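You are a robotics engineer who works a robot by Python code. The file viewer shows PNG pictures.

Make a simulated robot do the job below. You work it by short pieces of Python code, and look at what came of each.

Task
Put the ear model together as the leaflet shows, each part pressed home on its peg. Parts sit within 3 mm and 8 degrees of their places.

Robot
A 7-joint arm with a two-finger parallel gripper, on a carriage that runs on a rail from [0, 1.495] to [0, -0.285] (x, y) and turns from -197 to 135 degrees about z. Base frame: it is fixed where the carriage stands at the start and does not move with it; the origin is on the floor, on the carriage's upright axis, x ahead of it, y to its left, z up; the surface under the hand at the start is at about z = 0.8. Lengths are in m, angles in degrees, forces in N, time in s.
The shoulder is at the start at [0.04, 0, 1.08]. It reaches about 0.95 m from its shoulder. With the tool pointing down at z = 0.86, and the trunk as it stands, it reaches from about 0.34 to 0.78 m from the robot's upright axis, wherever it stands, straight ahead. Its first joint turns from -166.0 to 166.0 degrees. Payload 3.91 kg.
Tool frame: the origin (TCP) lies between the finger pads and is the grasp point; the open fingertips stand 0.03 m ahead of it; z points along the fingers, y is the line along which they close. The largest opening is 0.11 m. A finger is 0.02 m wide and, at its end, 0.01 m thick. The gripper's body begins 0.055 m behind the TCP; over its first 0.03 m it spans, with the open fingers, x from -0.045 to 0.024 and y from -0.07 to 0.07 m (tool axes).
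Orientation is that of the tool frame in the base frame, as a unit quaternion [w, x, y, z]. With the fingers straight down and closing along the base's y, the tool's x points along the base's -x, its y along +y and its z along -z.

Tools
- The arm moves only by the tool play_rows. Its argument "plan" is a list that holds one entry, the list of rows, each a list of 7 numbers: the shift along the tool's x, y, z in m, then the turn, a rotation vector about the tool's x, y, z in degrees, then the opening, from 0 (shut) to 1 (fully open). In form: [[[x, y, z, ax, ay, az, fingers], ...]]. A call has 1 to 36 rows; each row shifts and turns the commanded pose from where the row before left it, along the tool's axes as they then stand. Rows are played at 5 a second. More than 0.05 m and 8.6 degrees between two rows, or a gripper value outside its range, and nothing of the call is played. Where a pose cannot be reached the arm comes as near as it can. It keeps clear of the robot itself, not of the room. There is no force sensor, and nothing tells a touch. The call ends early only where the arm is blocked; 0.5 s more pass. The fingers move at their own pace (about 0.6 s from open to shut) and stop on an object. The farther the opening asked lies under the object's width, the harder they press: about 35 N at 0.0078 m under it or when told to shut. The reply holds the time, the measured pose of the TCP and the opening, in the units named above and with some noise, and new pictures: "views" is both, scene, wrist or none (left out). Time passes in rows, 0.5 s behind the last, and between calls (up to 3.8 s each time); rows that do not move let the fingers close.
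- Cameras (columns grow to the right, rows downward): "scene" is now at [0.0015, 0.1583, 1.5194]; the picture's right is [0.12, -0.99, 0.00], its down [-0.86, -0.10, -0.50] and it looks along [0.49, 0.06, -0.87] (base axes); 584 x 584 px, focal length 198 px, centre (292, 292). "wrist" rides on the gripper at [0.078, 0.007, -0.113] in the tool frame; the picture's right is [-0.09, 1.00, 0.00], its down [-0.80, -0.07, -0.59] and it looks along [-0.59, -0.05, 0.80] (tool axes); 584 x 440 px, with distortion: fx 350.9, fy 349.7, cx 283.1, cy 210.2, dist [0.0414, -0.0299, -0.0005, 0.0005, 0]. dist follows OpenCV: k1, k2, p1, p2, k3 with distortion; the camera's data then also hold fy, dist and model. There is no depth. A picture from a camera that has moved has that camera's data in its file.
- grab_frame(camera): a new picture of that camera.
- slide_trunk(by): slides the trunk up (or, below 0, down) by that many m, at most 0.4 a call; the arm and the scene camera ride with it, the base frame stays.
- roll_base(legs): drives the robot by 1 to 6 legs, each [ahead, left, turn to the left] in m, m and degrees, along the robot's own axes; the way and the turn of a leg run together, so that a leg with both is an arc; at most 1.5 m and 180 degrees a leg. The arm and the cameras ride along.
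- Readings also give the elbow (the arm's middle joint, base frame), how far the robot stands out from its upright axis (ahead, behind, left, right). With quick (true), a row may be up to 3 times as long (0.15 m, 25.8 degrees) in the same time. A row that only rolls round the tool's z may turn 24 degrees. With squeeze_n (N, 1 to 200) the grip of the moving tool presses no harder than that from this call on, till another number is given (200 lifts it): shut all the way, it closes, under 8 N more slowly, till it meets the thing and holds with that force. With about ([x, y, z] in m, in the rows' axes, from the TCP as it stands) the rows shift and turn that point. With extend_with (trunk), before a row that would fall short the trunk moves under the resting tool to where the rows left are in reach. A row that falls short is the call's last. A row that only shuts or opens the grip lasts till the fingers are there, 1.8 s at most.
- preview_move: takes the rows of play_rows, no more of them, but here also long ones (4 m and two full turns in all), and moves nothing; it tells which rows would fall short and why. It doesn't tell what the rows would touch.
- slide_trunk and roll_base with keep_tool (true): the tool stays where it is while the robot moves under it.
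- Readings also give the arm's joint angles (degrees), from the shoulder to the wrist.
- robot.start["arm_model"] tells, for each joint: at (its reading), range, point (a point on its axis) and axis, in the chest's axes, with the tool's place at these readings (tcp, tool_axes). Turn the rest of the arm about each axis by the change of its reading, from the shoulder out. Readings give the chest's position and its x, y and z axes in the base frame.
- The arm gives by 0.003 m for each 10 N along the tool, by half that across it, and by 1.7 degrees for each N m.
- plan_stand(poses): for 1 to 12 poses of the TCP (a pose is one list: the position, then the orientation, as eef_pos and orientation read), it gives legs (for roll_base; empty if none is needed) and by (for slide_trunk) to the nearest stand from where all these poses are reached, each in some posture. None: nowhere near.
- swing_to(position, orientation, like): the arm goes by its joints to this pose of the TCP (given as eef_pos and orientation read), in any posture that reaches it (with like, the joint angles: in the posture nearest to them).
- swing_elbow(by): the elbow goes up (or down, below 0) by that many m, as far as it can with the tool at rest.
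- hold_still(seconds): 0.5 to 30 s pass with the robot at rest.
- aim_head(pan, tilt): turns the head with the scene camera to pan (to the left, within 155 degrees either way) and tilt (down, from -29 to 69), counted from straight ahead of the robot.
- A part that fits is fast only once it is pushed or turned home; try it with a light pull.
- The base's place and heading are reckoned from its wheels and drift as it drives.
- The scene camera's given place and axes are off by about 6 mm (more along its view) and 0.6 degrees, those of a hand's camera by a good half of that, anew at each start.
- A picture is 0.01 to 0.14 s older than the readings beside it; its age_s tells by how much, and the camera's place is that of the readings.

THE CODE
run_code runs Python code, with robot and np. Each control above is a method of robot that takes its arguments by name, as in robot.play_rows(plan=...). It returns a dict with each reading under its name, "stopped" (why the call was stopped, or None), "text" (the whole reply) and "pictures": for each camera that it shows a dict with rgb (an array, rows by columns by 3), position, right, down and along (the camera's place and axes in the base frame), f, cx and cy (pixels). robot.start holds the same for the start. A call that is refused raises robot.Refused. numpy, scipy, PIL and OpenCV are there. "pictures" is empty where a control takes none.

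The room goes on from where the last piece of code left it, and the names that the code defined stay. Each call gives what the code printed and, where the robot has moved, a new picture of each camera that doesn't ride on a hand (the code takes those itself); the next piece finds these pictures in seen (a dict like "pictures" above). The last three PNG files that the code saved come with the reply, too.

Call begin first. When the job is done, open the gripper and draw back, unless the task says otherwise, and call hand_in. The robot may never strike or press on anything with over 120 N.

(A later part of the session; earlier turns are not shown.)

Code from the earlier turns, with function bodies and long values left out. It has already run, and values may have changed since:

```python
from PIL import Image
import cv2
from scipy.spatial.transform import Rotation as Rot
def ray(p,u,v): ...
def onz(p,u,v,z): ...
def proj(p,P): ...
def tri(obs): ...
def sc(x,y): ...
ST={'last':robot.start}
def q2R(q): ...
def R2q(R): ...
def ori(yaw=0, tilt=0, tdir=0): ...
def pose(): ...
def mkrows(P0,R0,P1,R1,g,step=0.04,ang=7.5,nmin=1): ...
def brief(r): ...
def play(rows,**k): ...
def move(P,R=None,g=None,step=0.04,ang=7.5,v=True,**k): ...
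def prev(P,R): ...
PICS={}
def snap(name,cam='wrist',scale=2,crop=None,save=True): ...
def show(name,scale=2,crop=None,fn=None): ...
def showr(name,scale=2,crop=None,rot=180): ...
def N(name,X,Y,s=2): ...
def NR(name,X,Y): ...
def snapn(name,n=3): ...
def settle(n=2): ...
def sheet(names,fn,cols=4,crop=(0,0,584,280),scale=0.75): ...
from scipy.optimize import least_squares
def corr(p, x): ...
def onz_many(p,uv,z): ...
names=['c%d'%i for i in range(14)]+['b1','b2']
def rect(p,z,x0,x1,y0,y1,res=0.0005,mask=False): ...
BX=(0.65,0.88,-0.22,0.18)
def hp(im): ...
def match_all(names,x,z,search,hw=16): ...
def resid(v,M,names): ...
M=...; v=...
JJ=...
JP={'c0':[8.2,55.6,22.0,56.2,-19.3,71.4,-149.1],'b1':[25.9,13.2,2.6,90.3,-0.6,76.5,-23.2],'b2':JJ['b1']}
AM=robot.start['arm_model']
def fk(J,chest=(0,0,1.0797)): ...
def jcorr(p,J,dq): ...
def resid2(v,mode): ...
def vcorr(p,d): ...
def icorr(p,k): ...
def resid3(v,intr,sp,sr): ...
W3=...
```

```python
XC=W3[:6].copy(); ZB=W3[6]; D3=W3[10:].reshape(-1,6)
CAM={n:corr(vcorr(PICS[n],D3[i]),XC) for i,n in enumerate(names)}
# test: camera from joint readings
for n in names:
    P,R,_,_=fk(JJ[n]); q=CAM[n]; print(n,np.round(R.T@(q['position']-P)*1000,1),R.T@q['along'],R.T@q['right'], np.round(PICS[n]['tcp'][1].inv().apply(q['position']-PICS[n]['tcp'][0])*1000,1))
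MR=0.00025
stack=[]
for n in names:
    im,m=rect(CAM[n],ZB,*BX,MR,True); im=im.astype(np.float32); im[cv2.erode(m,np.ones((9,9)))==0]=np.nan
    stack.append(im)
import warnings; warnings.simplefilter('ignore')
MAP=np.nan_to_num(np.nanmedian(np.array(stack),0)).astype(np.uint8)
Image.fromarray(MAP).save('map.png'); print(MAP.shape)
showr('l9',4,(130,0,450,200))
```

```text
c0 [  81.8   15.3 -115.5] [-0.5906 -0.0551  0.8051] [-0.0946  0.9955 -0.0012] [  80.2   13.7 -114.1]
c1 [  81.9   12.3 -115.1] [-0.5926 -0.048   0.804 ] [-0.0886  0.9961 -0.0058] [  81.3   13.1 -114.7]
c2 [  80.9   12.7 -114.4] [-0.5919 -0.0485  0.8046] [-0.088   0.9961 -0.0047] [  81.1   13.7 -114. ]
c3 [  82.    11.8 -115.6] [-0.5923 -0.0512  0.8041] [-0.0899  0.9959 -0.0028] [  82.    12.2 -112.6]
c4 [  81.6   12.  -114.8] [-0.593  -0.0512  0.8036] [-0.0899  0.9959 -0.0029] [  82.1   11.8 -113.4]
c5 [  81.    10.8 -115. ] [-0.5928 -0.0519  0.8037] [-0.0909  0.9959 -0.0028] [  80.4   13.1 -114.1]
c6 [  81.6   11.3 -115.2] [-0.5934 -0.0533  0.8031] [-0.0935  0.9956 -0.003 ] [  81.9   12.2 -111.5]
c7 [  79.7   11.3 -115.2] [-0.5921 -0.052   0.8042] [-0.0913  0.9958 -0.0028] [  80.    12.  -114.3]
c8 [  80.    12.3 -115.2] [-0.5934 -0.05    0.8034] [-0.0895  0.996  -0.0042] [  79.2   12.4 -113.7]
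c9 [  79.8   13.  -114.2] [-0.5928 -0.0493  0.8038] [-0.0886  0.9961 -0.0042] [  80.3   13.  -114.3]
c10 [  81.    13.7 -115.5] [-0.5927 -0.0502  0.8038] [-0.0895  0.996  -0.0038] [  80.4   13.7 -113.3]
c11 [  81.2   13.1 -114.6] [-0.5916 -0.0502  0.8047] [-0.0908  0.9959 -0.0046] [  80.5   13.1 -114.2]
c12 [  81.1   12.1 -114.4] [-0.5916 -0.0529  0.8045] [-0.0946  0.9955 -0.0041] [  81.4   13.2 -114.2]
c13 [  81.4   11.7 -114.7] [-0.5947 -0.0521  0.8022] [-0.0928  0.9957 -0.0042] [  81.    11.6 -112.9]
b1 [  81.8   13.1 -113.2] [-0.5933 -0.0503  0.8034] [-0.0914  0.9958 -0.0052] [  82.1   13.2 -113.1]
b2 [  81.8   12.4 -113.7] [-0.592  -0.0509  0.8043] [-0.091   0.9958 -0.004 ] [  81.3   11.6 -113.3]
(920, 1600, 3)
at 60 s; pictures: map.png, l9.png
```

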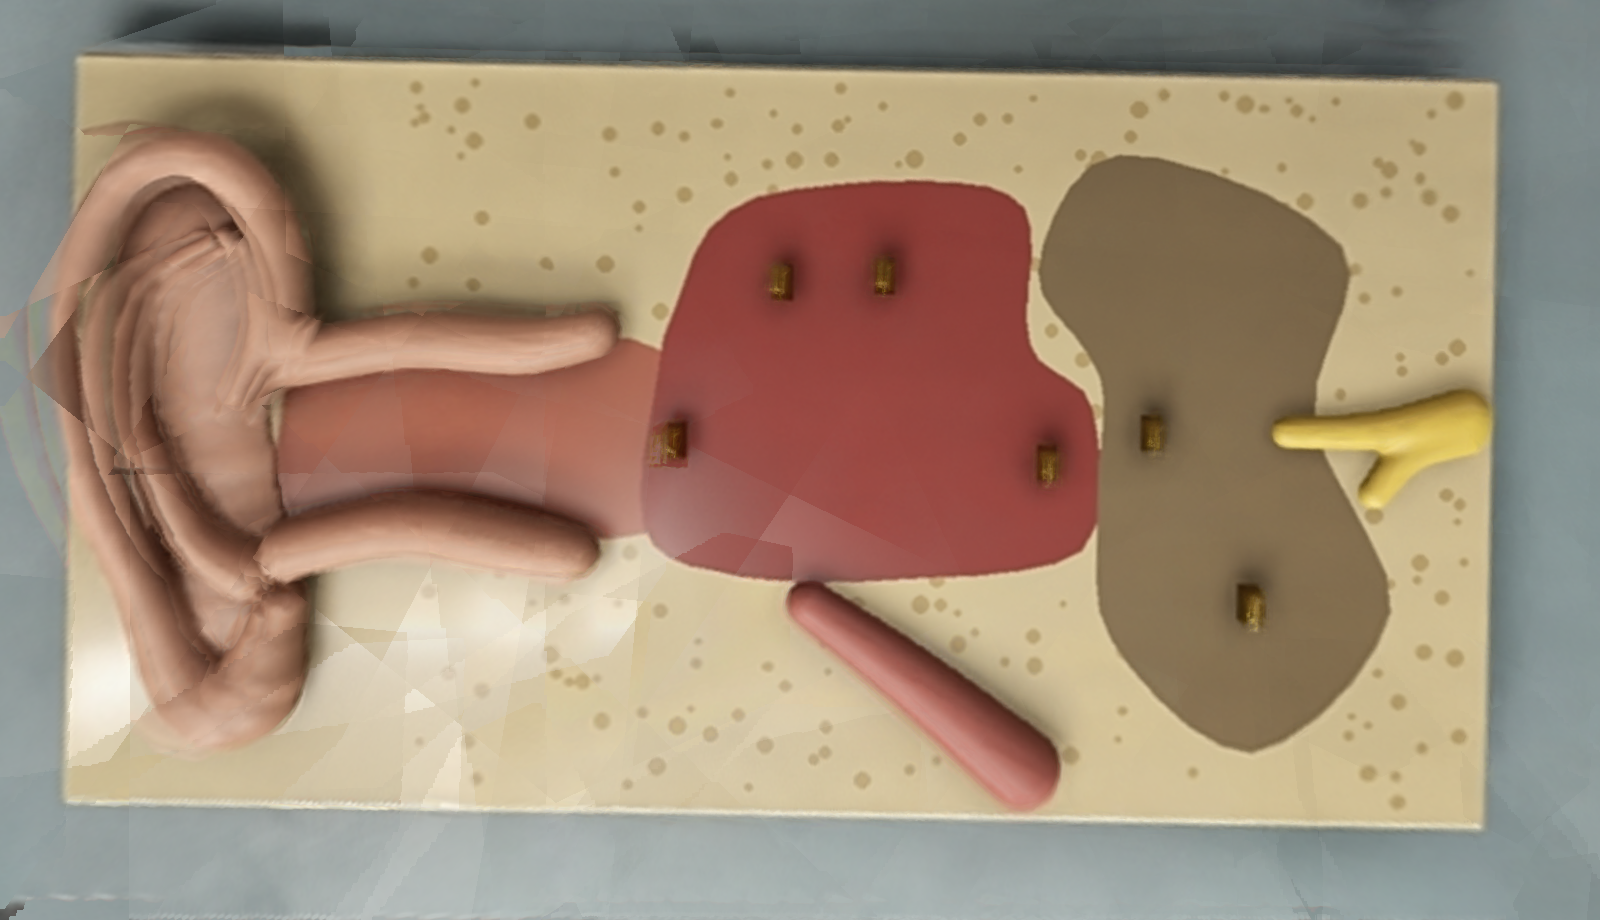

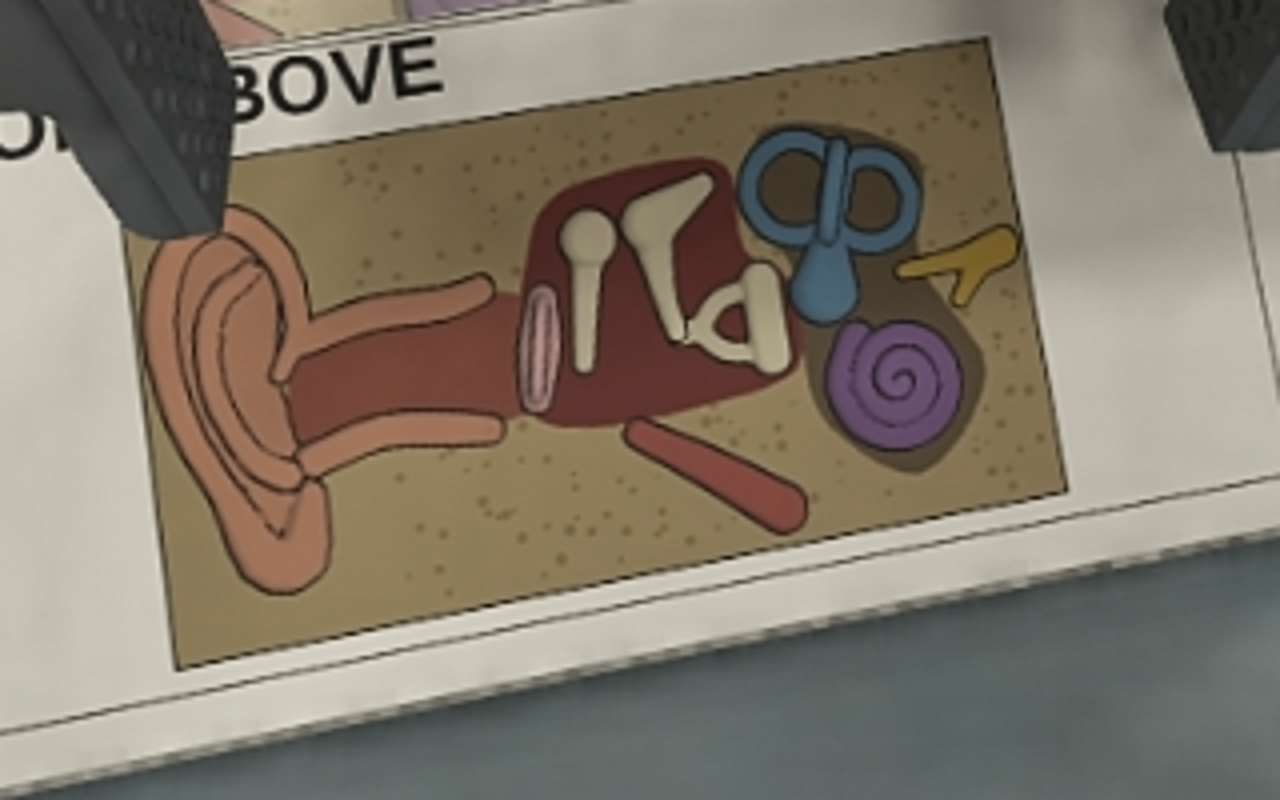

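```python
def und(p,uv):
    K=np.array([[p['f'],0,p['cx']],[0,p['fy'],p['cy']],[0,0,1]])
    return cv2.undistortPoints(np.array(uv,float).reshape(-1,1,2),K,np.array(p['dist']))[:,0]
def dis(p,xy):
    q=dict(p,position=np.zeros(3),right=np.array([1.,0,0]),down=np.array([0,1.,0]),along=np.array([0,0,1.]))
    return proj(q,np.c_[xy,np.ones(len(xy))])
def l9uv(X,Y): return (130+((1279-X)+.5)/4-.5, ((799-Y)+.5)/4-.5)
src=[(1498,83),(1484,829),(64,803),(656,766),(862,780),(1251,750),(605,264)]
dst=[(988,37),(1068,491),(175,671),(439,569),(561,559),(918,470),(479,248)]
H,_=cv2.findHomography(np.array(src,float),und(PICS['l9'],[l9uv(*d) for d in dst]),0)
def warpL(n,H):
    Y,X=np.mgrid[:920,:1600]; xy=cv2.perspectiveTransform(np.c_[X.ravel(),Y.ravel()].astype(float)[None],H)[0]
    uv=dis(PICS[n],xy).astype(np.float32)
    return cv2.remap(PICS[n]['rgb'],uv[:,0].reshape(920,1600),uv[:,1].reshape(920,1600),cv2.INTER_LANCZOS4)
def hp2(im):
    g=np.log(im[...,2].astype(np.float32)+20)
    return cv2.GaussianBlur(g,(0,0),3)-cv2.GaussianBlur(g,(0,0),12)
def beige(im):
    hsv=cv2.cvtColor(im,cv2.COLOR_RGB2HSV)
    return ((hsv[...,0]>=15)&(hsv[...,0]<=28)&(hsv[...,1]>20)&(hsv[...,1]<140)&(hsv[...,2]>140)).astype(np.uint8)
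for it in range(2):
    LW=warpL('l9',H); ga=hp2(MAP);gb=hp2(LW); hw=26
    ok=cv2.erode(beige(MAP),np.ones((2*hw+22,2*hw+22)))
    pts=cv2.goodFeaturesToTrack(ga,80,0.05,25,mask=ok,blockSize=15)[:,0].astype(int)
    A=[];B=[]
    for c,r_ in pts:
        s=hw+10
        C=cv2.matchTemplate(gb[r_-s:r_+s+1,c-s:c+s+1],ga[r_-hw:r_+hw+1,c-hw:c+hw+1],cv2.TM_CCOEFF_NORMED)
        _,mx,_,(j,k)=cv2.minMaxLoc(C)
        if mx>0.75: A.append((c,r_));B.append((c+j-10,r_+k-10))
    H2,inl=cv2.findHomography(np.array(A,float),np.array(B,float),cv2.RANSAC,2.5)
    print(len(A),inl.sum(),np.abs(np.array(A)-B).mean(0)); H=H@H2
LW=warpL('l9',H)
# peg crops
PEG0=dict(coch=(1250,606),canal=(1152,433),stap=(1047,465),drum=(675,441),inc=(884,277),mal=(781,281))
def m2w(c,r_,z=None): return np.array([BX[0]+r_*MR,BX[2]+c*MR,ZB if z is None else z])
def w2m(P): return np.array([(P[1]-BX[2])/MR,(P[0]-BX[0])/MR])
ov=np.clip(LW.astype(float)*1.4,0,255).astype(np.uint8)
for k,(c,r_) in PEG0.items(): cv2.rectangle(ov,(c-10,r_-18),(c+10,r_+18),(0,255,0),1); cv2.drawMarker(ov,(c,r_),(0,255,0),0,10,1)
Image.fromarray(ov[100:800,560:1450]).resize((1602,1260),Image.BICUBIC).save('ov.png')
tiles=[]
for k in ['stap','canal','inc']:
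    row=[]
    for n in ['c1','c3','c5','c7','c8','c10','c12','c13']:
        u,vv=proj(CAM[n],m2w(*PEG0[k],ZB+0.003))[0]
        row.append(cv2.resize(cv2.getRectSubPix(PICS[n]['rgb'],(32,32),(float(u),float(vv))),(192,192),interpolation=cv2.INTER_CUBIC))
    tiles.append(np.hstack(row))
Image.fromarray(np.vstack(tiles)).save('pegs.png')
```

```text
Traceback (most recent call last):
  File "code18", line 32, in <module>
    H2,inl=cv2.findHomography(np.array(A,float),np.array(B,float),cv2.RANSAC,2.5)
           ~~~~~~~~~~~~~~~~~~^^^^^^^^^^^^^^^^^^^^^^^^^^^^^^^^^^^^^^^^^^^^^^^^^^^^
cv2.error: OpenCV(4.12.0) /io/opencv/modules/calib3d/src/fundam.cpp:390: error: (-28:Unknown error code -28) The input arrays should have at least 4 corresponding point sets to calculate Homography in function 'findHomography'
at 60 s; pictures: none, as the robot has not moved
```

```python
print(len(pts),A,B)
LW=warpL('l9',H)
Image.fromarray(np.clip(LW.astype(float)*1.4,0,255).astype(np.uint8)).save('lw.png')
Image.fromarray(np.clip(np.dstack([ga*600+128,gb*600+128,gb*600+128]),0,255).astype(np.uint8)).save('cmp.png')
```

```text
52 [(np.int64(601), np.int64(720)), (np.int64(764), np.int64(745))] [(np.int64(609), np.int64(710)), (np.int64(754), np.int64(740))]
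at 60 s; pictures: lw.png, cmp.png
```

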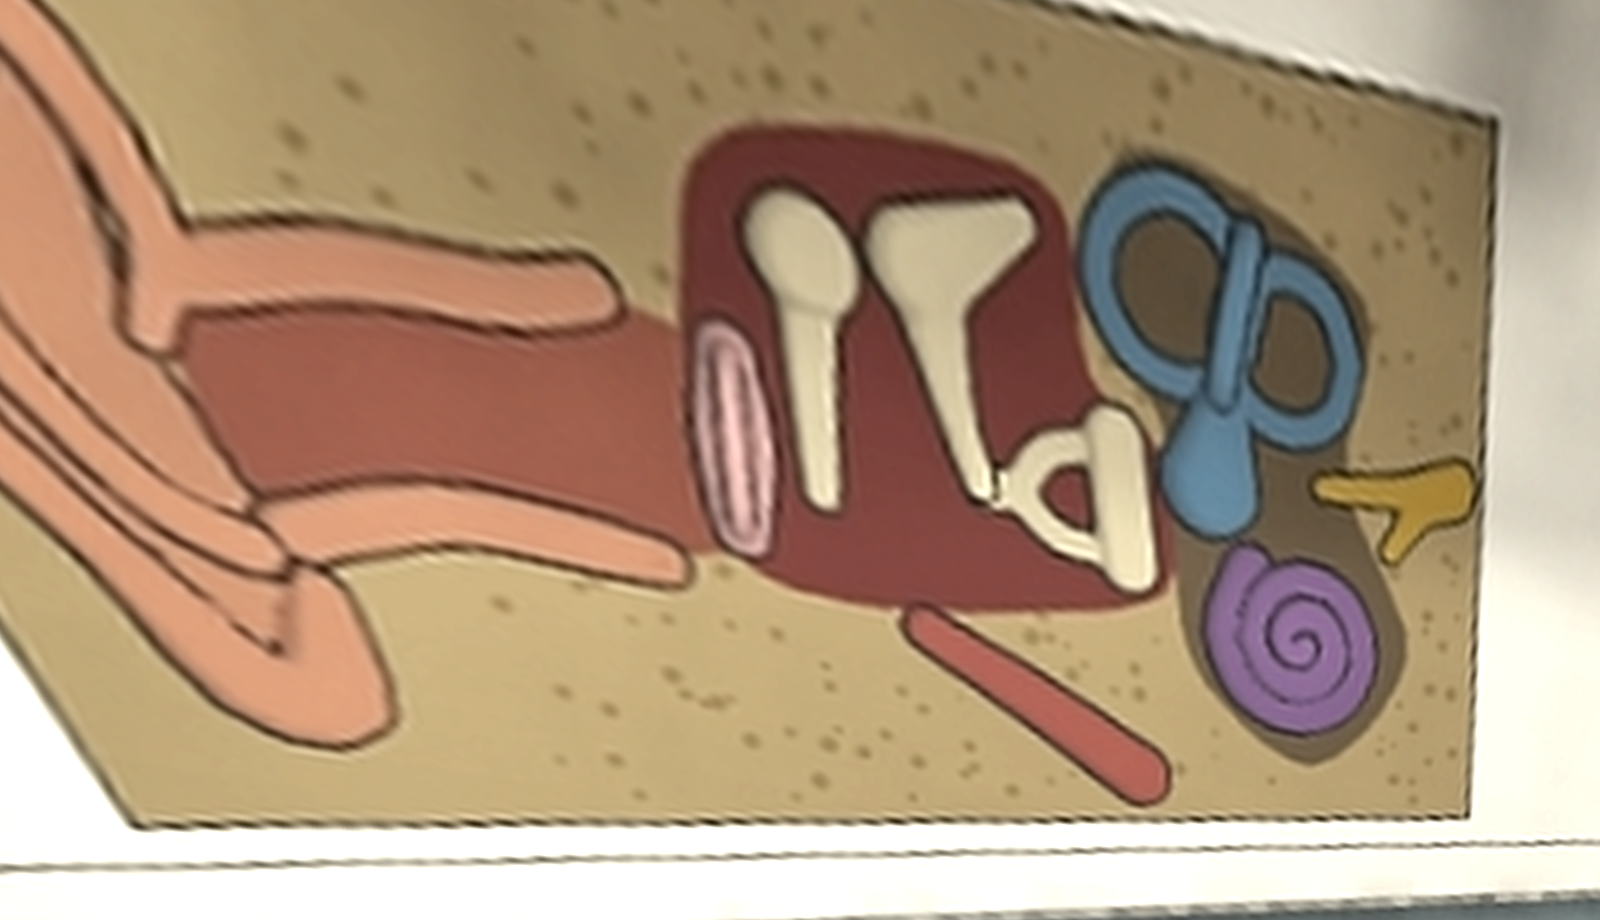

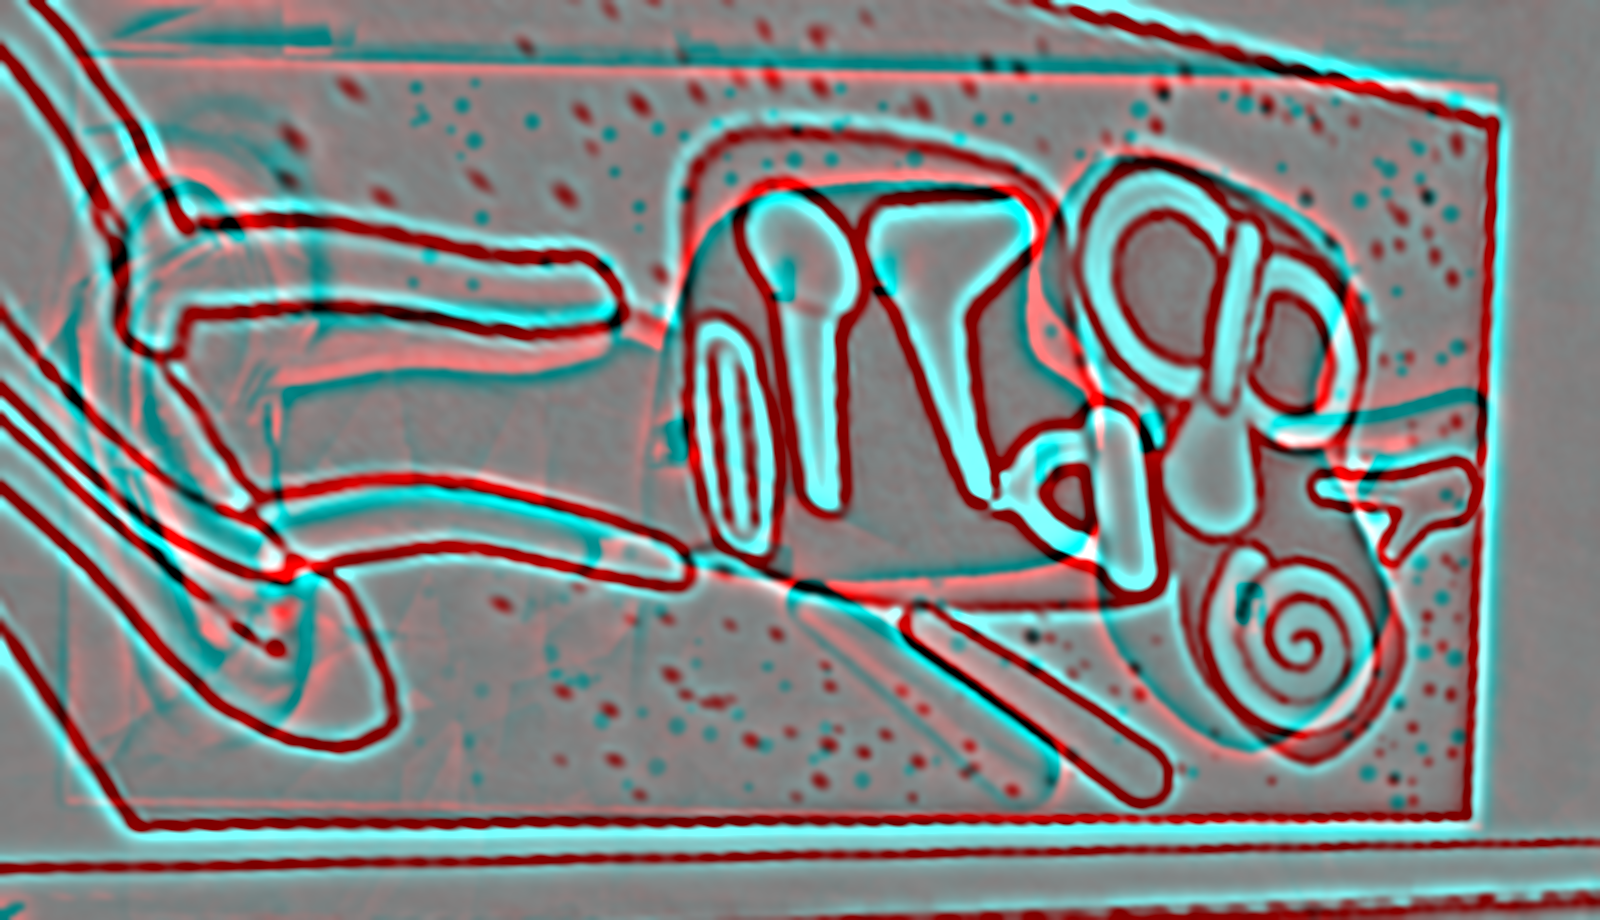

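```python
src=[(1498,83),(1484,829),(64,803),(77,57)]
dst=[(988,37),(1068,491),(175,671),(116.6,177.8)]
H,_=cv2.findHomography(np.array(src,float),und(PICS['l9'],[l9uv(*d) for d in dst]),0)
for it in range(2):
    LW=warpL('l9',H); ga=hp2(MAP);gb=hp2(LW); hw=24
    ok=cv2.erode(beige(MAP),np.ones((2*hw+16,2*hw+16)))
    pts=cv2.goodFeaturesToTrack(ga,120,0.03,20,mask=ok,blockSize=15)[:,0].astype(int)
    A=[];B=[]
    for c,r_ in pts:
        s=hw+8
        C=cv2.matchTemplate(gb[r_-s:r_+s+1,c-s:c+s+1],ga[r_-hw:r_+hw+1,c-hw:c+hw+1],cv2.TM_CCOEFF_NORMED)
        _,mx,_,(j,k)=cv2.minMaxLoc(C)
        if mx>0.7 and 0<j<16 and 0<k<16:
            dj=0.5*(C[k,j-1]-C[k,j+1])/(C[k,j-1]-2*mx+C[k,j+1]); dk=0.5*(C[k-1,j]-C[k+1,j])/(C[k-1,j]-2*mx+C[k+1,j])
            A.append((c,r_));B.append((c+j+dj-8,r_+k+dk-8))
    H2,inl=cv2.findHomography(np.array(A,float),np.array(B,float),cv2.RANSAC,2.5)
    print(len(A),inl.sum(),np.abs(np.array(A)-B).mean(0)); H=H@H2
LW=warpL('l9',H)
PEG0=dict(coch=(1250,606),canal=(1152,433),stap=(1047,465),drum=(675,441),inc=(884,277),mal=(781,281))
def m2w(c,r_,z=None): return np.array([BX[0]+r_*MR,BX[2]+c*MR,ZB if z is None else z])
def w2m(P): return np.array([(P[1]-BX[2])/MR,(P[0]-BX[0])/MR])
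ov=np.clip(LW.astype(float)*1.4,0,255).astype(np.uint8)
for k,(c,r_) in PEG0.items(): cv2.rectangle(ov,(c-10,r_-18),(c+10,r_+18),(0,255,0),1); cv2.drawMarker(ov,(c,r_),(0,255,0),0,10,1)
Image.fromarray(ov[100:800,560:1450]).resize((1602,1260),Image.BICUBIC).save('ov.png')
tiles=[]
for k in ['stap','canal','inc','coch','drum','mal']:
    row=[]
    for n in ['c1','c3','c5','c7','c8','c10','c12','c13']:
        u,vv=proj(CAM[n],m2w(*PEG0[k],ZB+0.003))[0]
        row.append(cv2.resize(cv2.getRectSubPix(PICS[n]['rgb'],(32,32),(float(u),float(vv))),(192,192),interpolation=cv2.INTER_CUBIC))
    tiles.append(np.hstack(row))
Image.fromarray(np.vstack(tiles)).save('pegs.png')
```

```text
65 65 [2.5362 3.758 ]
67 67 [0.2823 0.3056]
at 60 s; pictures: ov.png, pegs.png
```

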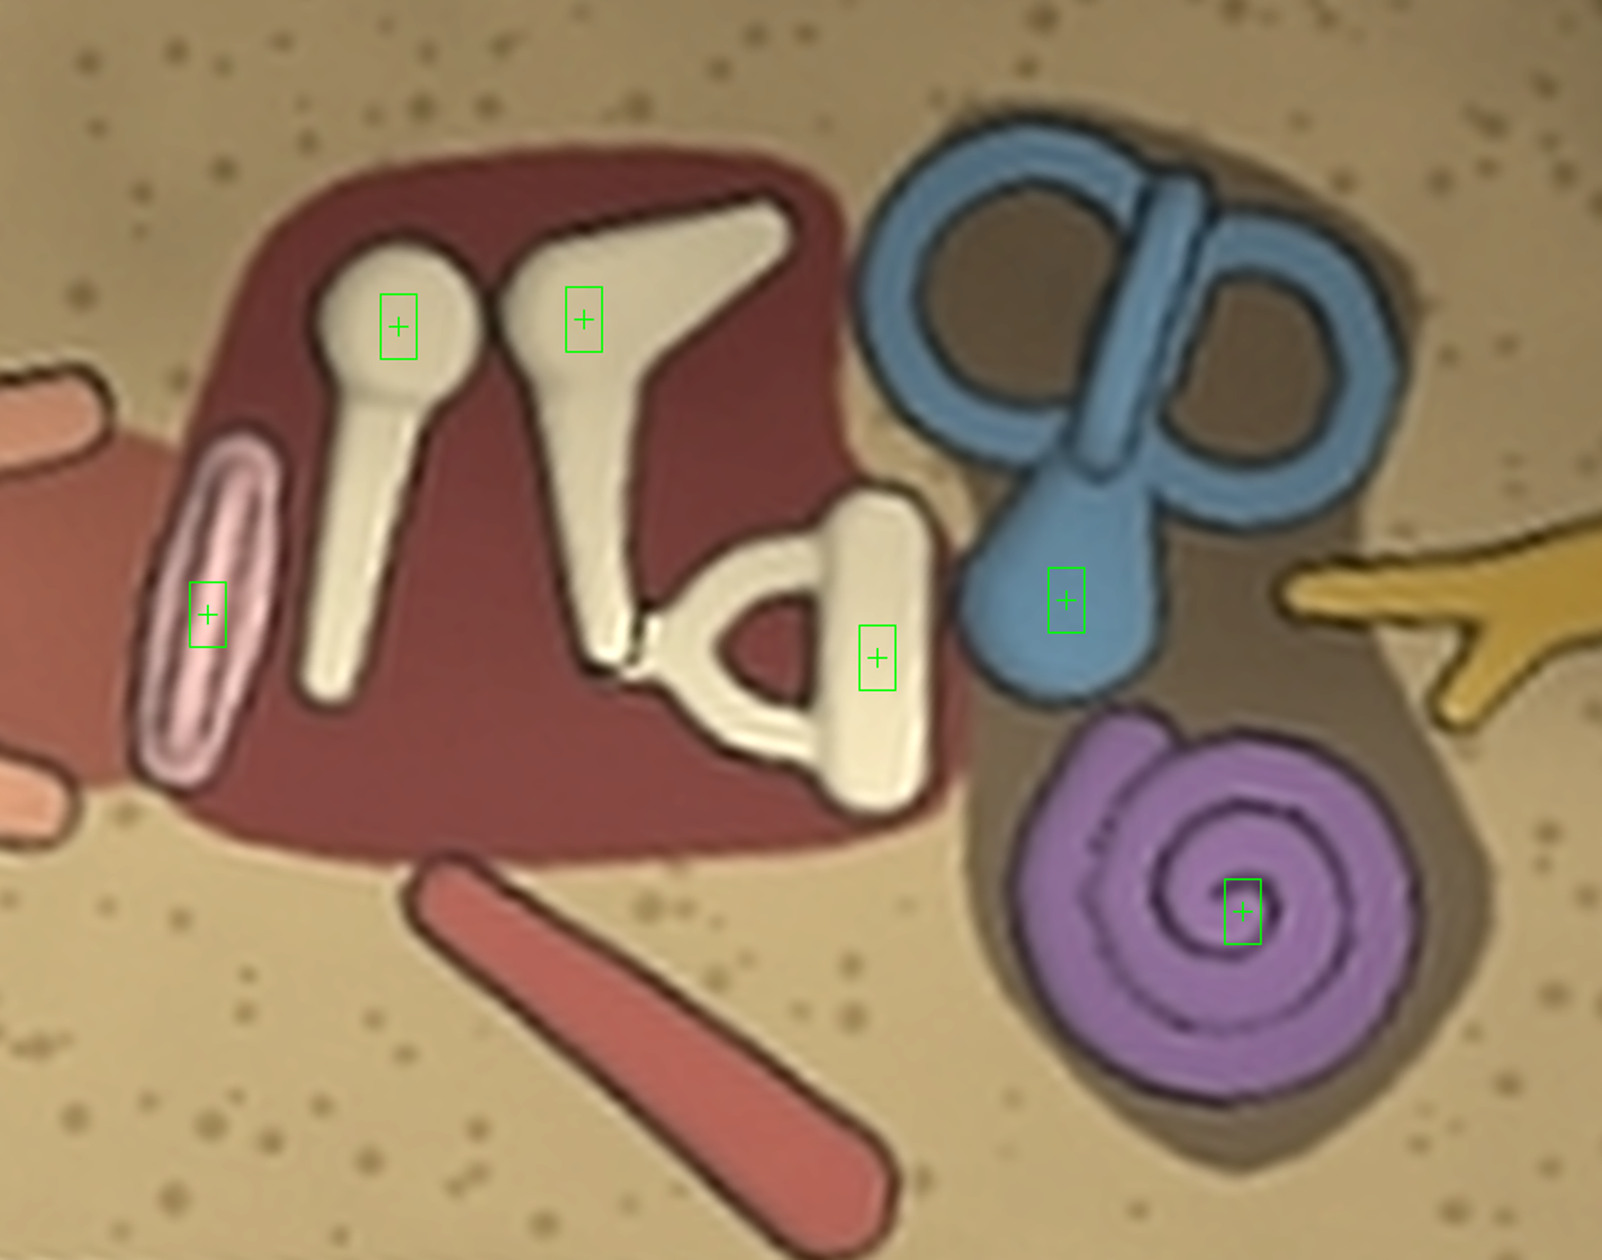

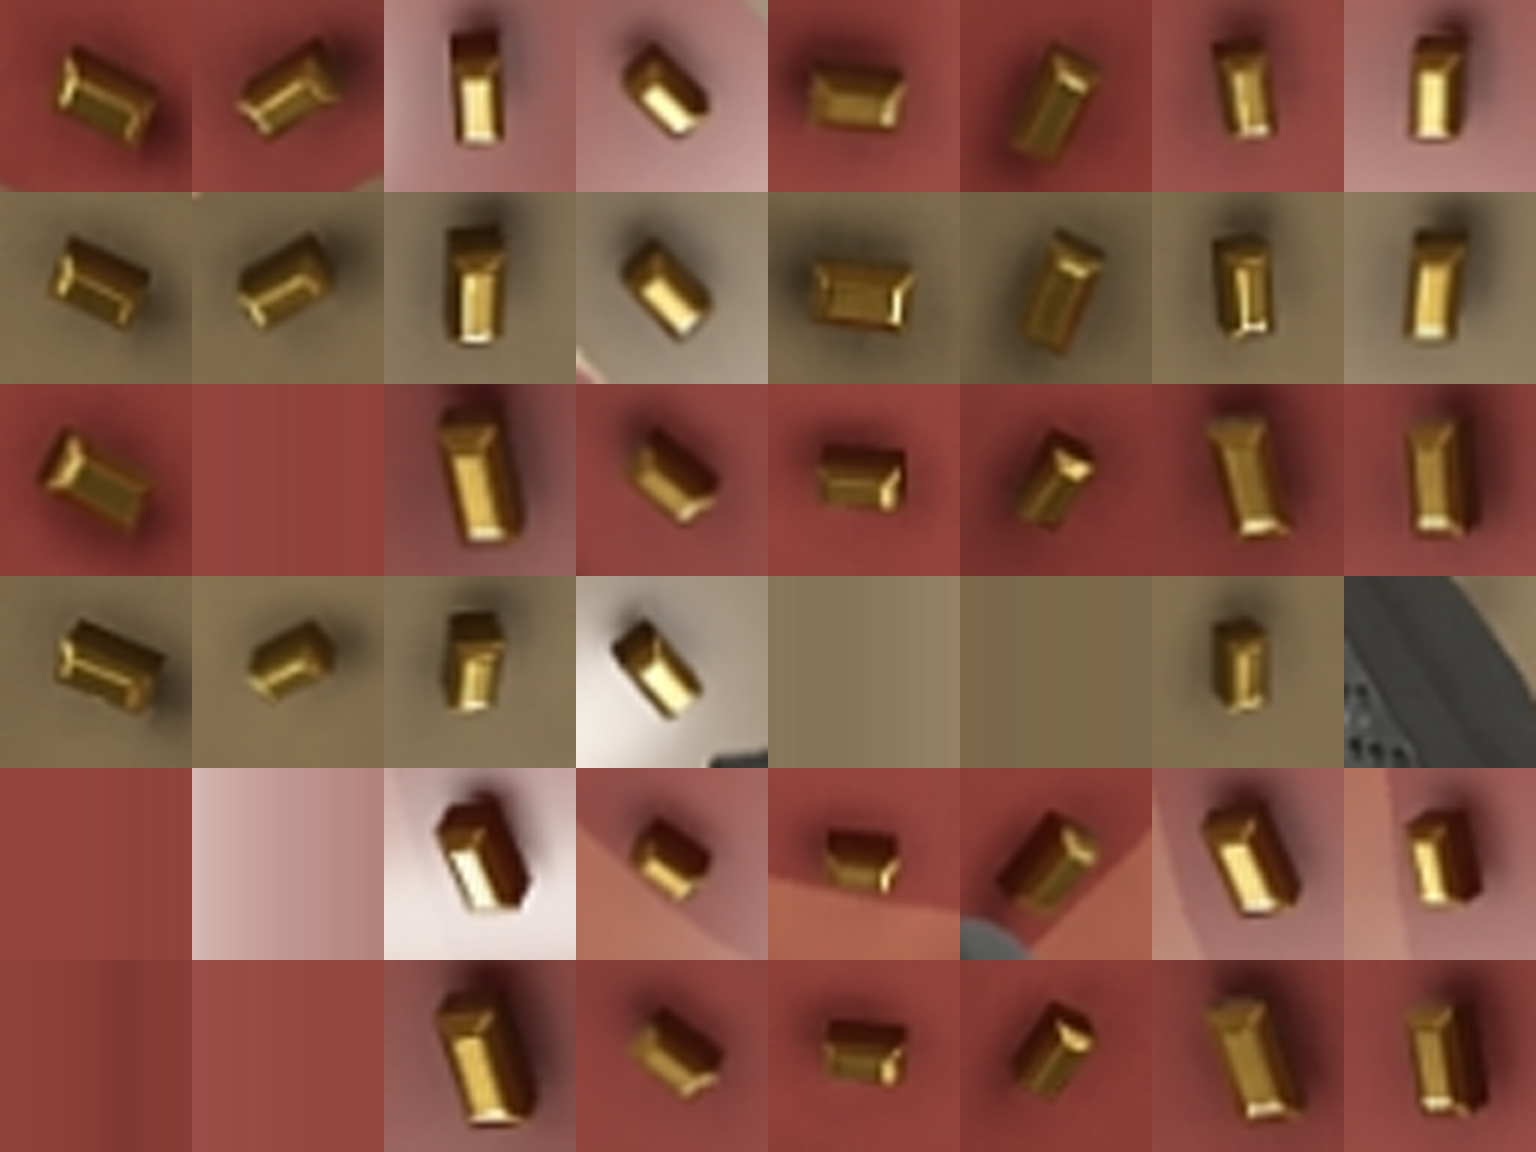

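```python
move([0.68,0.02,0.97],ori(0))
r=robot.slide_trunk(by=0.065); ST['last']=r; print(r['text'])
r=robot.roll_base(legs=[[0,0.33,0]]); ST['last']=r; print(r['text'])
def snapn(name,n=2):
    ims=[robot.grab_frame(camera='wrist')['pictures']['wrist'] for i in range(n)]
    p=dict(ims[-1]); p['rgb']=np.mean([q['rgb'] for q in ims],0).round().astype(np.uint8)
    p['tcp']=pose(); p['J']=ST['last']['joint angles']; p['chest']=ST['last']['chest position']; p['caxes']=ST['last']['chest axes']; p['w']=ST['last']['gripper_width']
    PICS[name]=p; CAM[name]=corr(p,XC); return p
settle(); snapn('p0'); show('p0')
```

```text
t 61.7 pos [0.6807, 0.0218, 0.9693] q [0.004, -0.003, 1.0, 0.0] w 0.11 J [-9.2, 47.8, -13.0, 71.0, 10.9, 61.9, -5.0] elb [0.3456, 0.0399, 1.3094] stopped None
t: 63.0
eef_pos: [0.6814, 0.0212, 1.0345]
orientation: [0.003, 0.002, 1.0, 0.001]
gripper_width: 0.11
joint angles: [-9.5, 47.9, -13.5, 70.9, 11.4, 62.2, -4.8]
elbow: [0.3423, 0.0418, 1.3729]
trunk travel left (down, up): [-0.59, 0.0]
robot x, y, heading: [0.004, -0.0006, 0.1]
stands out: [0.725, 0.209, 1.705, 0.495]
chest position: [-0.0003, 0.0, 1.1447]
chest axes: [[1.0, 0.0, 0.0001], [0.0, 1.0, 0.0], [-0.0001, 0.0, 1.0]]
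head pan, tilt: [6.8, 60.1]
t: 65.4
eef_pos: [0.6813, 0.352, 1.0344]
orientation: [0.002, -0.002, 1.0, 0.0]
gripper_width: 0.11
joint angles: [-9.5, 48.0, -13.5, 70.7, 11.3, 62.3, -4.9]
elbow: [0.342, 0.373, 1.3732]
trunk travel left (down, up): [-0.59, 0.0]
robot x, y, heading: [-0.0003, 0.3279, 0.3]
stands out: [0.726, 0.209, 1.376, 0.824]
chest position: [0.0, 0.328, 1.1435]
chest axes: [[1.0, 0.0031, 0.0], [-0.0031, 1.0, -0.0001], [0.0, 0.0001, 1.0]]
head pan, tilt: [6.8, 60.1]
at 66 s; pictures: scene, p0.png
```

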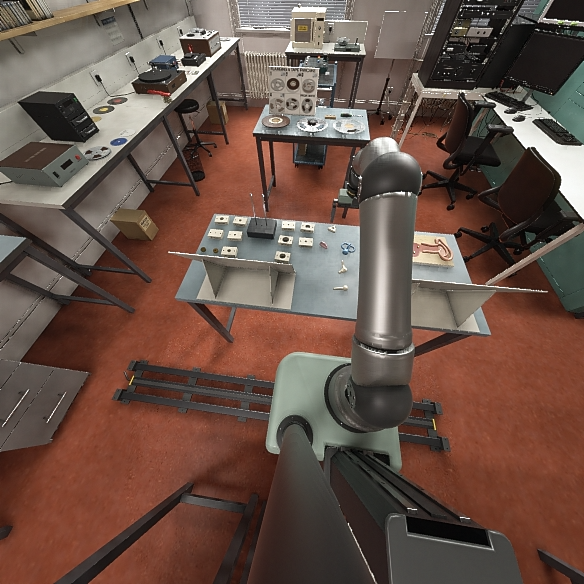

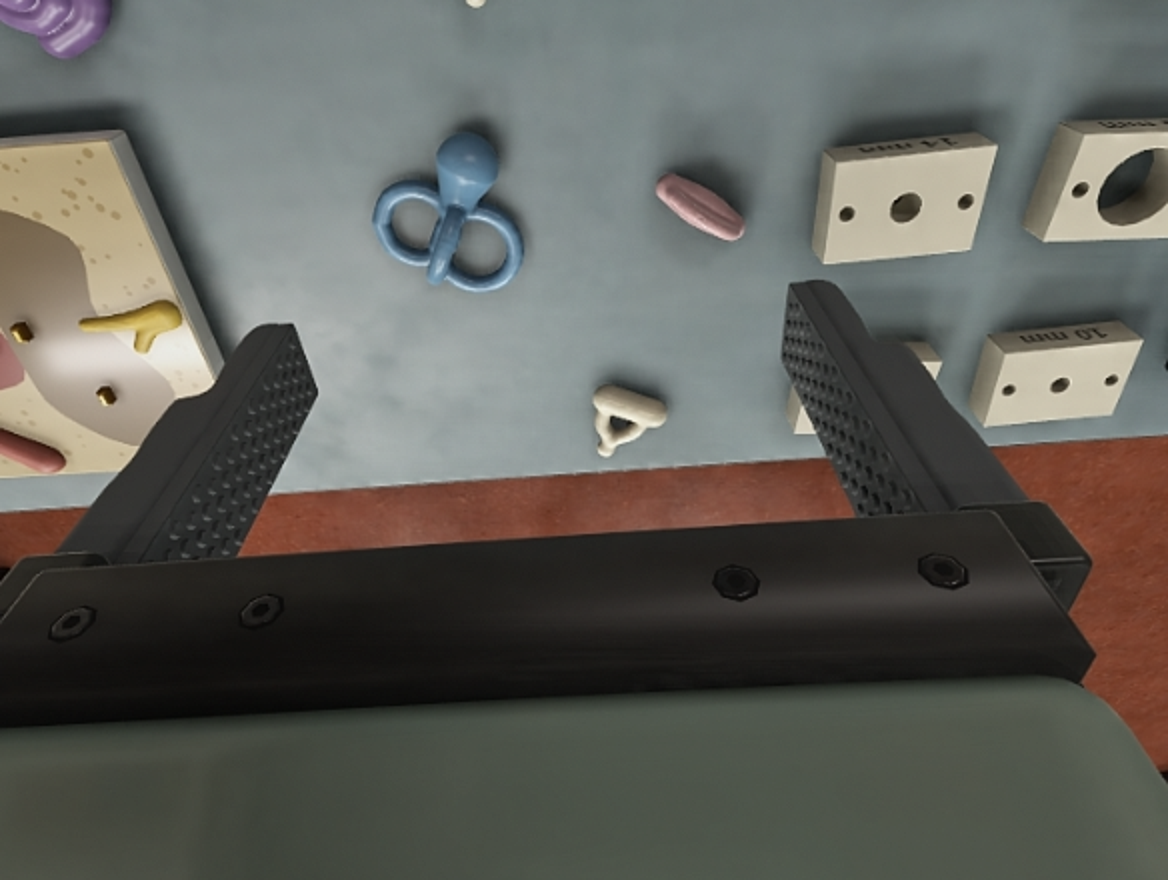

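```python
def C2(name,X,Y,s=2): return (CAM[name],(X+.5)/s-.5,(Y+.5)/s-.5)
for k,(X,Y,z) in dict(vest=(467,165,.812),ringtop=(445,250,.835),drum=(700,207,.825),stapfoot=(630,405,.81),staphead=(604,450,.806),blk=(820,262,.825),pegcoch=(107,396,.825),pegcanal=(22,331,.825)).items(): print(k,onz(*C2('p0',X,Y),z))
print(m2w(*PEG0['coch']),m2w(*PEG0['canal']))
def lookpose(T,yaw,tilt,d=0.07,dx=-0.01):
    R=ori(yaw,tilt,yaw); return np.array(T)-R.apply([dx,0.003,d]),R
def look(name,T,yaw,tilt,d=0.07,dx=-0.01,v=True):
    P,R=lookpose(T,yaw,tilt,d,dx); r=move(P,R,v=v); settle(1); snapn(name)
    return r
move([0.58,0.32,1.02],ori(0)); settle(1); snapn('p1'); show('p1')
move([0.54,0.34,1.02],ori(-90)); settle(1); snapn('p2'); show('p2')
```

```text
vest [0.6967 0.3103 0.812 ]
ringtop [0.7277 0.2968 0.835 ]
drum [0.7217 0.4172 0.825 ]
stapfoot [0.8434 0.3818 0.81  ]
staphead [0.8796 0.3645 0.806 ]
blk [0.7548 0.4764 0.825 ]
pegcoch [0.8001 0.0933 0.825 ]
pegcanal [0.7569 0.0695 0.825 ]
[0.8015 0.0925 0.8221] [0.7582 0.068  0.8221]
t 67.0 pos [0.5786, 0.3205, 1.0197] q [0.004, -0.001, 1.0, 0.001] w 0.11 J [-8.8, 35.0, -13.6, 97.7, 10.6, 48.1, -9.5] elb [0.284, 0.357, 1.4373] stopped None
t 70.3 pos [0.5422, 0.3397, 1.0202] q [0.0, 0.707, 0.707, -0.003] w 0.11 J [-28.4, 34.9, -35.8, 105.5, 26.2, 48.3, 69.8] elb [0.2594, 0.4244, 1.4411] stopped None
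at 71 s; pictures: scene, p1.png, p2.png
```

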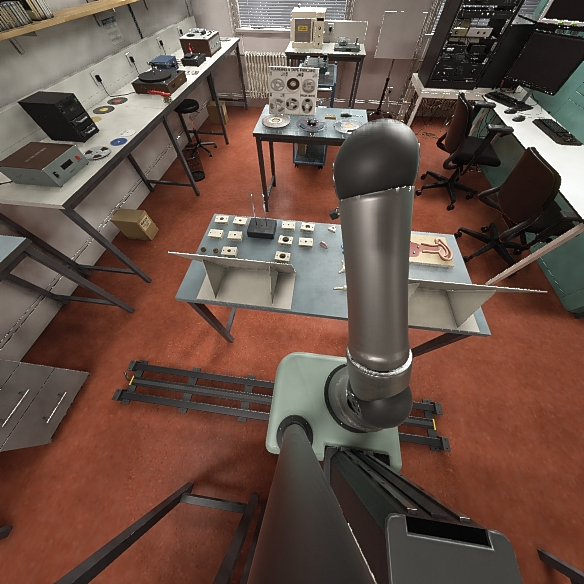

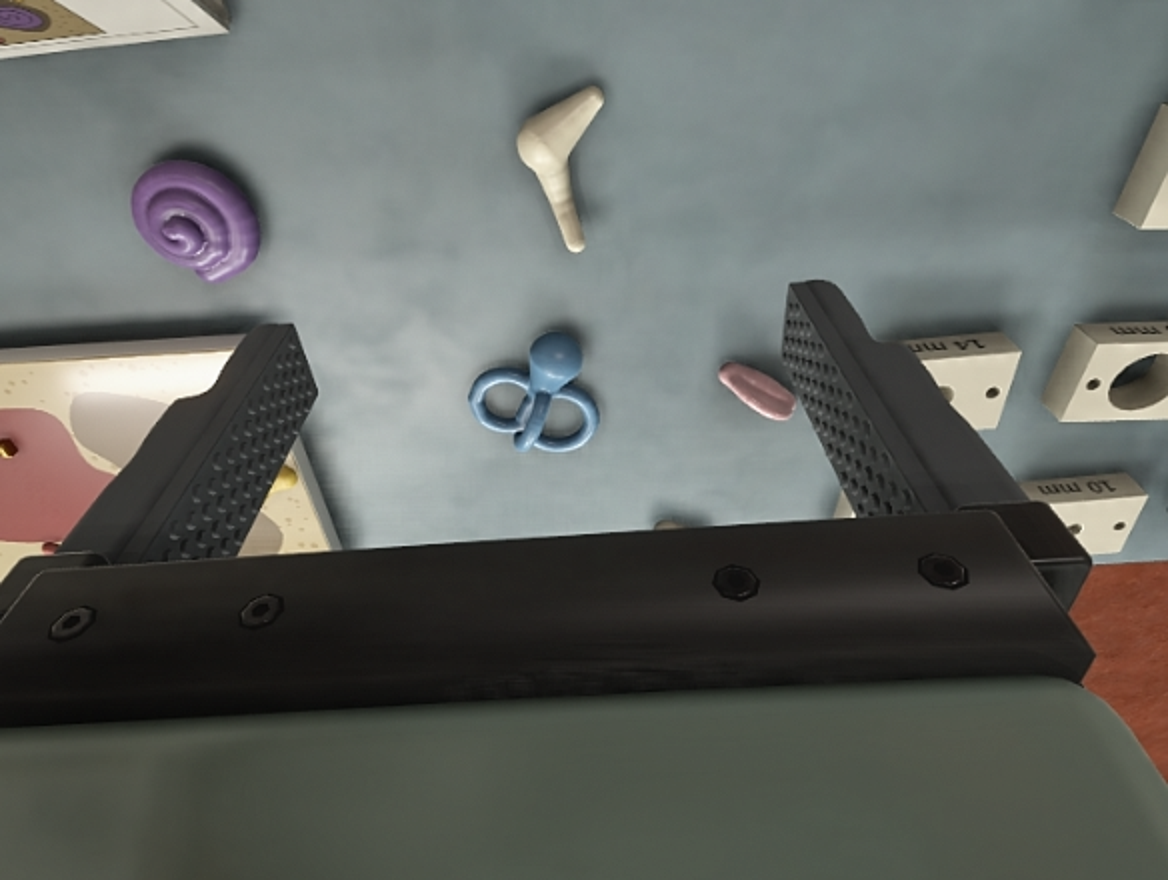

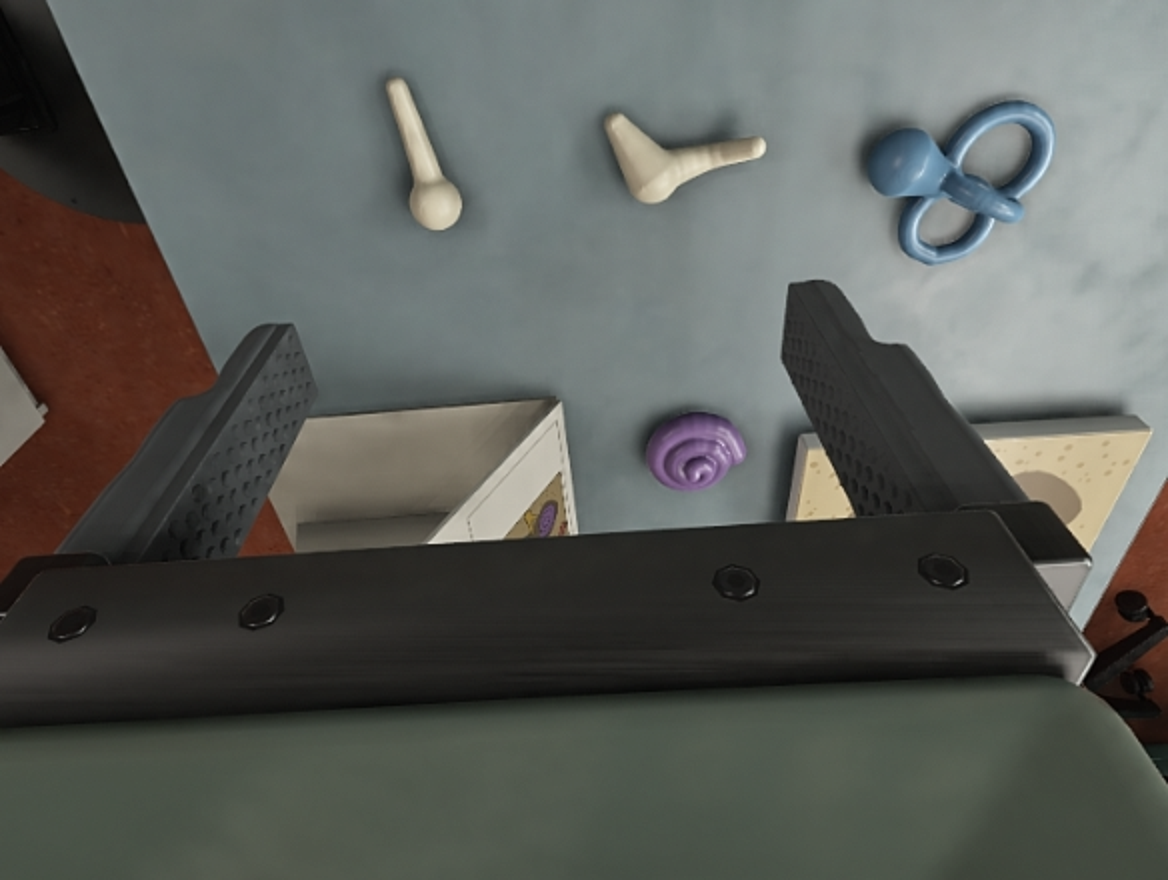

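```python
for k,a in dict(malhead=('p2',436,204,.811),maltip=('p2',396,86,.805),incbody=('p2',650,180,.811),inclong=('p2',757,148,.81),incshort=('p2',615,122,.805),coch=('p1',182,232,.825),coch2=('p2',695,470,.825)).items(): print(k,onz(*C2(*a[:3]),a[3]))
print(tri([C2('p1',182,232),C2('p2',695,470)]),tri([C2('p1',575,243),C2('p2',757,148)]),tri([C2('p1',595,95),C2('p2',615,122)]))
print('table z from leaflet corner',tri([C2('p1',229,32),C2('p2',563,403)]))
TM=[0.485,0.345,0.81]; TI=[0.595,0.325,0.81]
look('m1',TM,-90,15); look('i1',TI,-90,25)
look('i2',TI,-160,25); look('m2',TM,-165,25)
move([0.55,0.33,0.92],ori(-80),v=False)
look('m3',TM,0,0); look('i3',TI,0,20)
look('i4',TI,90,15);look('m4',TM,100,10)
sheet(['m1','m2','m3','m4','i1','i2','i3','i4'],'sheet.png',4,crop=(183,50,383,250),scale=2)
```

```text
malhead [0.4845 0.3112 0.811 ]
maltip [0.4767 0.3609 0.805 ]
incbody [0.5837 0.3131 0.811 ]
inclong [0.6312 0.3222 0.81  ]
incshort [0.5694 0.3379 0.805 ]
coch [0.6053 0.1488 0.825 ]
coch2 [0.605  0.1479 0.825 ]
(array([0.6045, 0.1503, 0.8277]), [array([-0. ,  0.1]), array([-0.1, -0.1])]) (array([0.6291, 0.3248, 0.8178]), [array([-0.2,  0.3]), array([-0.3, -0.2])]) (array([0.5688, 0.3383, 0.8055]), [array([-0.3,  0.7]), array([-0.6, -0.3])])
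table z from leaflet corner (array([0.5319, 0.1936, 0.8116]), [array([-0.3,  1. ]), array([-0.6, -0.3])])
t 72.0 pos [0.4798, 0.3736, 0.8742] q [0.093, 0.702, 0.7, -0.09] w 0.11 J [-40.9, 50.2, -35.1, 115.8, 27.3, 26.6, 81.0] elb [0.2905, 0.5162, 1.3666] stopped None
t 73.5 pos [0.5939, 0.3631, 0.8699] q [0.149, 0.689, 0.692, -0.155] w 0.11 J [-40.5, 65.1, -42.8, 90.4, 21.6, 42.6, 89.0] elb [0.3273, 0.5428, 1.2827] stopped None
t 76.2 pos [0.629, 0.3405, 0.8685] q [0.037, 0.962, 0.167, -0.215] w 0.11 J [-24.4, 77.8, -47.6, 59.6, 38.1, 82.3, 144.1] elb [0.3935, 0.46, 1.2007] stopped None
t 78.1 pos [0.5219, 0.357, 0.8684] q [0.032, 0.968, 0.127, -0.213] w 0.11 J [-36.8, 68.5, -48.9, 90.3, 42.0, 69.5, 139.7] elb [0.3458, 0.5263, 1.2617] stopped None
t 83.8 pos [0.4741, 0.342, 0.8804] q [-0.002, 0.0, 1.0, -0.001] w 0.11 J [-6.5, 40.4, -5.7, 119.3, 10.3, 21.0, -7.3] elb [0.3136, 0.3594, 1.409] stopped None
t 85.7 pos [0.5619, 0.3228, 0.8728] q [0.175, -0.002, 0.985, 0.002] w 0.11 J [2.1, 44.1, 1.0, 115.7, 10.2, 0.0, -11.7] elb [0.332, 0.3199, 1.3889] stopped None
t 88.9 pos [0.5973, 0.2988, 0.8756] q [-0.09, 0.701, -0.701, -0.092] w 0.11 J [33.5, 59.6, 36.4, 91.8, -25.4, 40.8, -81.7] elb [0.3382, 0.1603, 1.3115] stopped None
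t 90.7 pos [0.493, 0.3242, 0.8783] q [-0.058, 0.763, -0.64, -0.067] w 0.11 J [32.2, 48.9, 33.1, 114.4, -31.7, 28.7, -79.3] elb [0.3105, 0.1834, 1.3683] stopped None
at 91 s; pictures: scene, sheet.png
```

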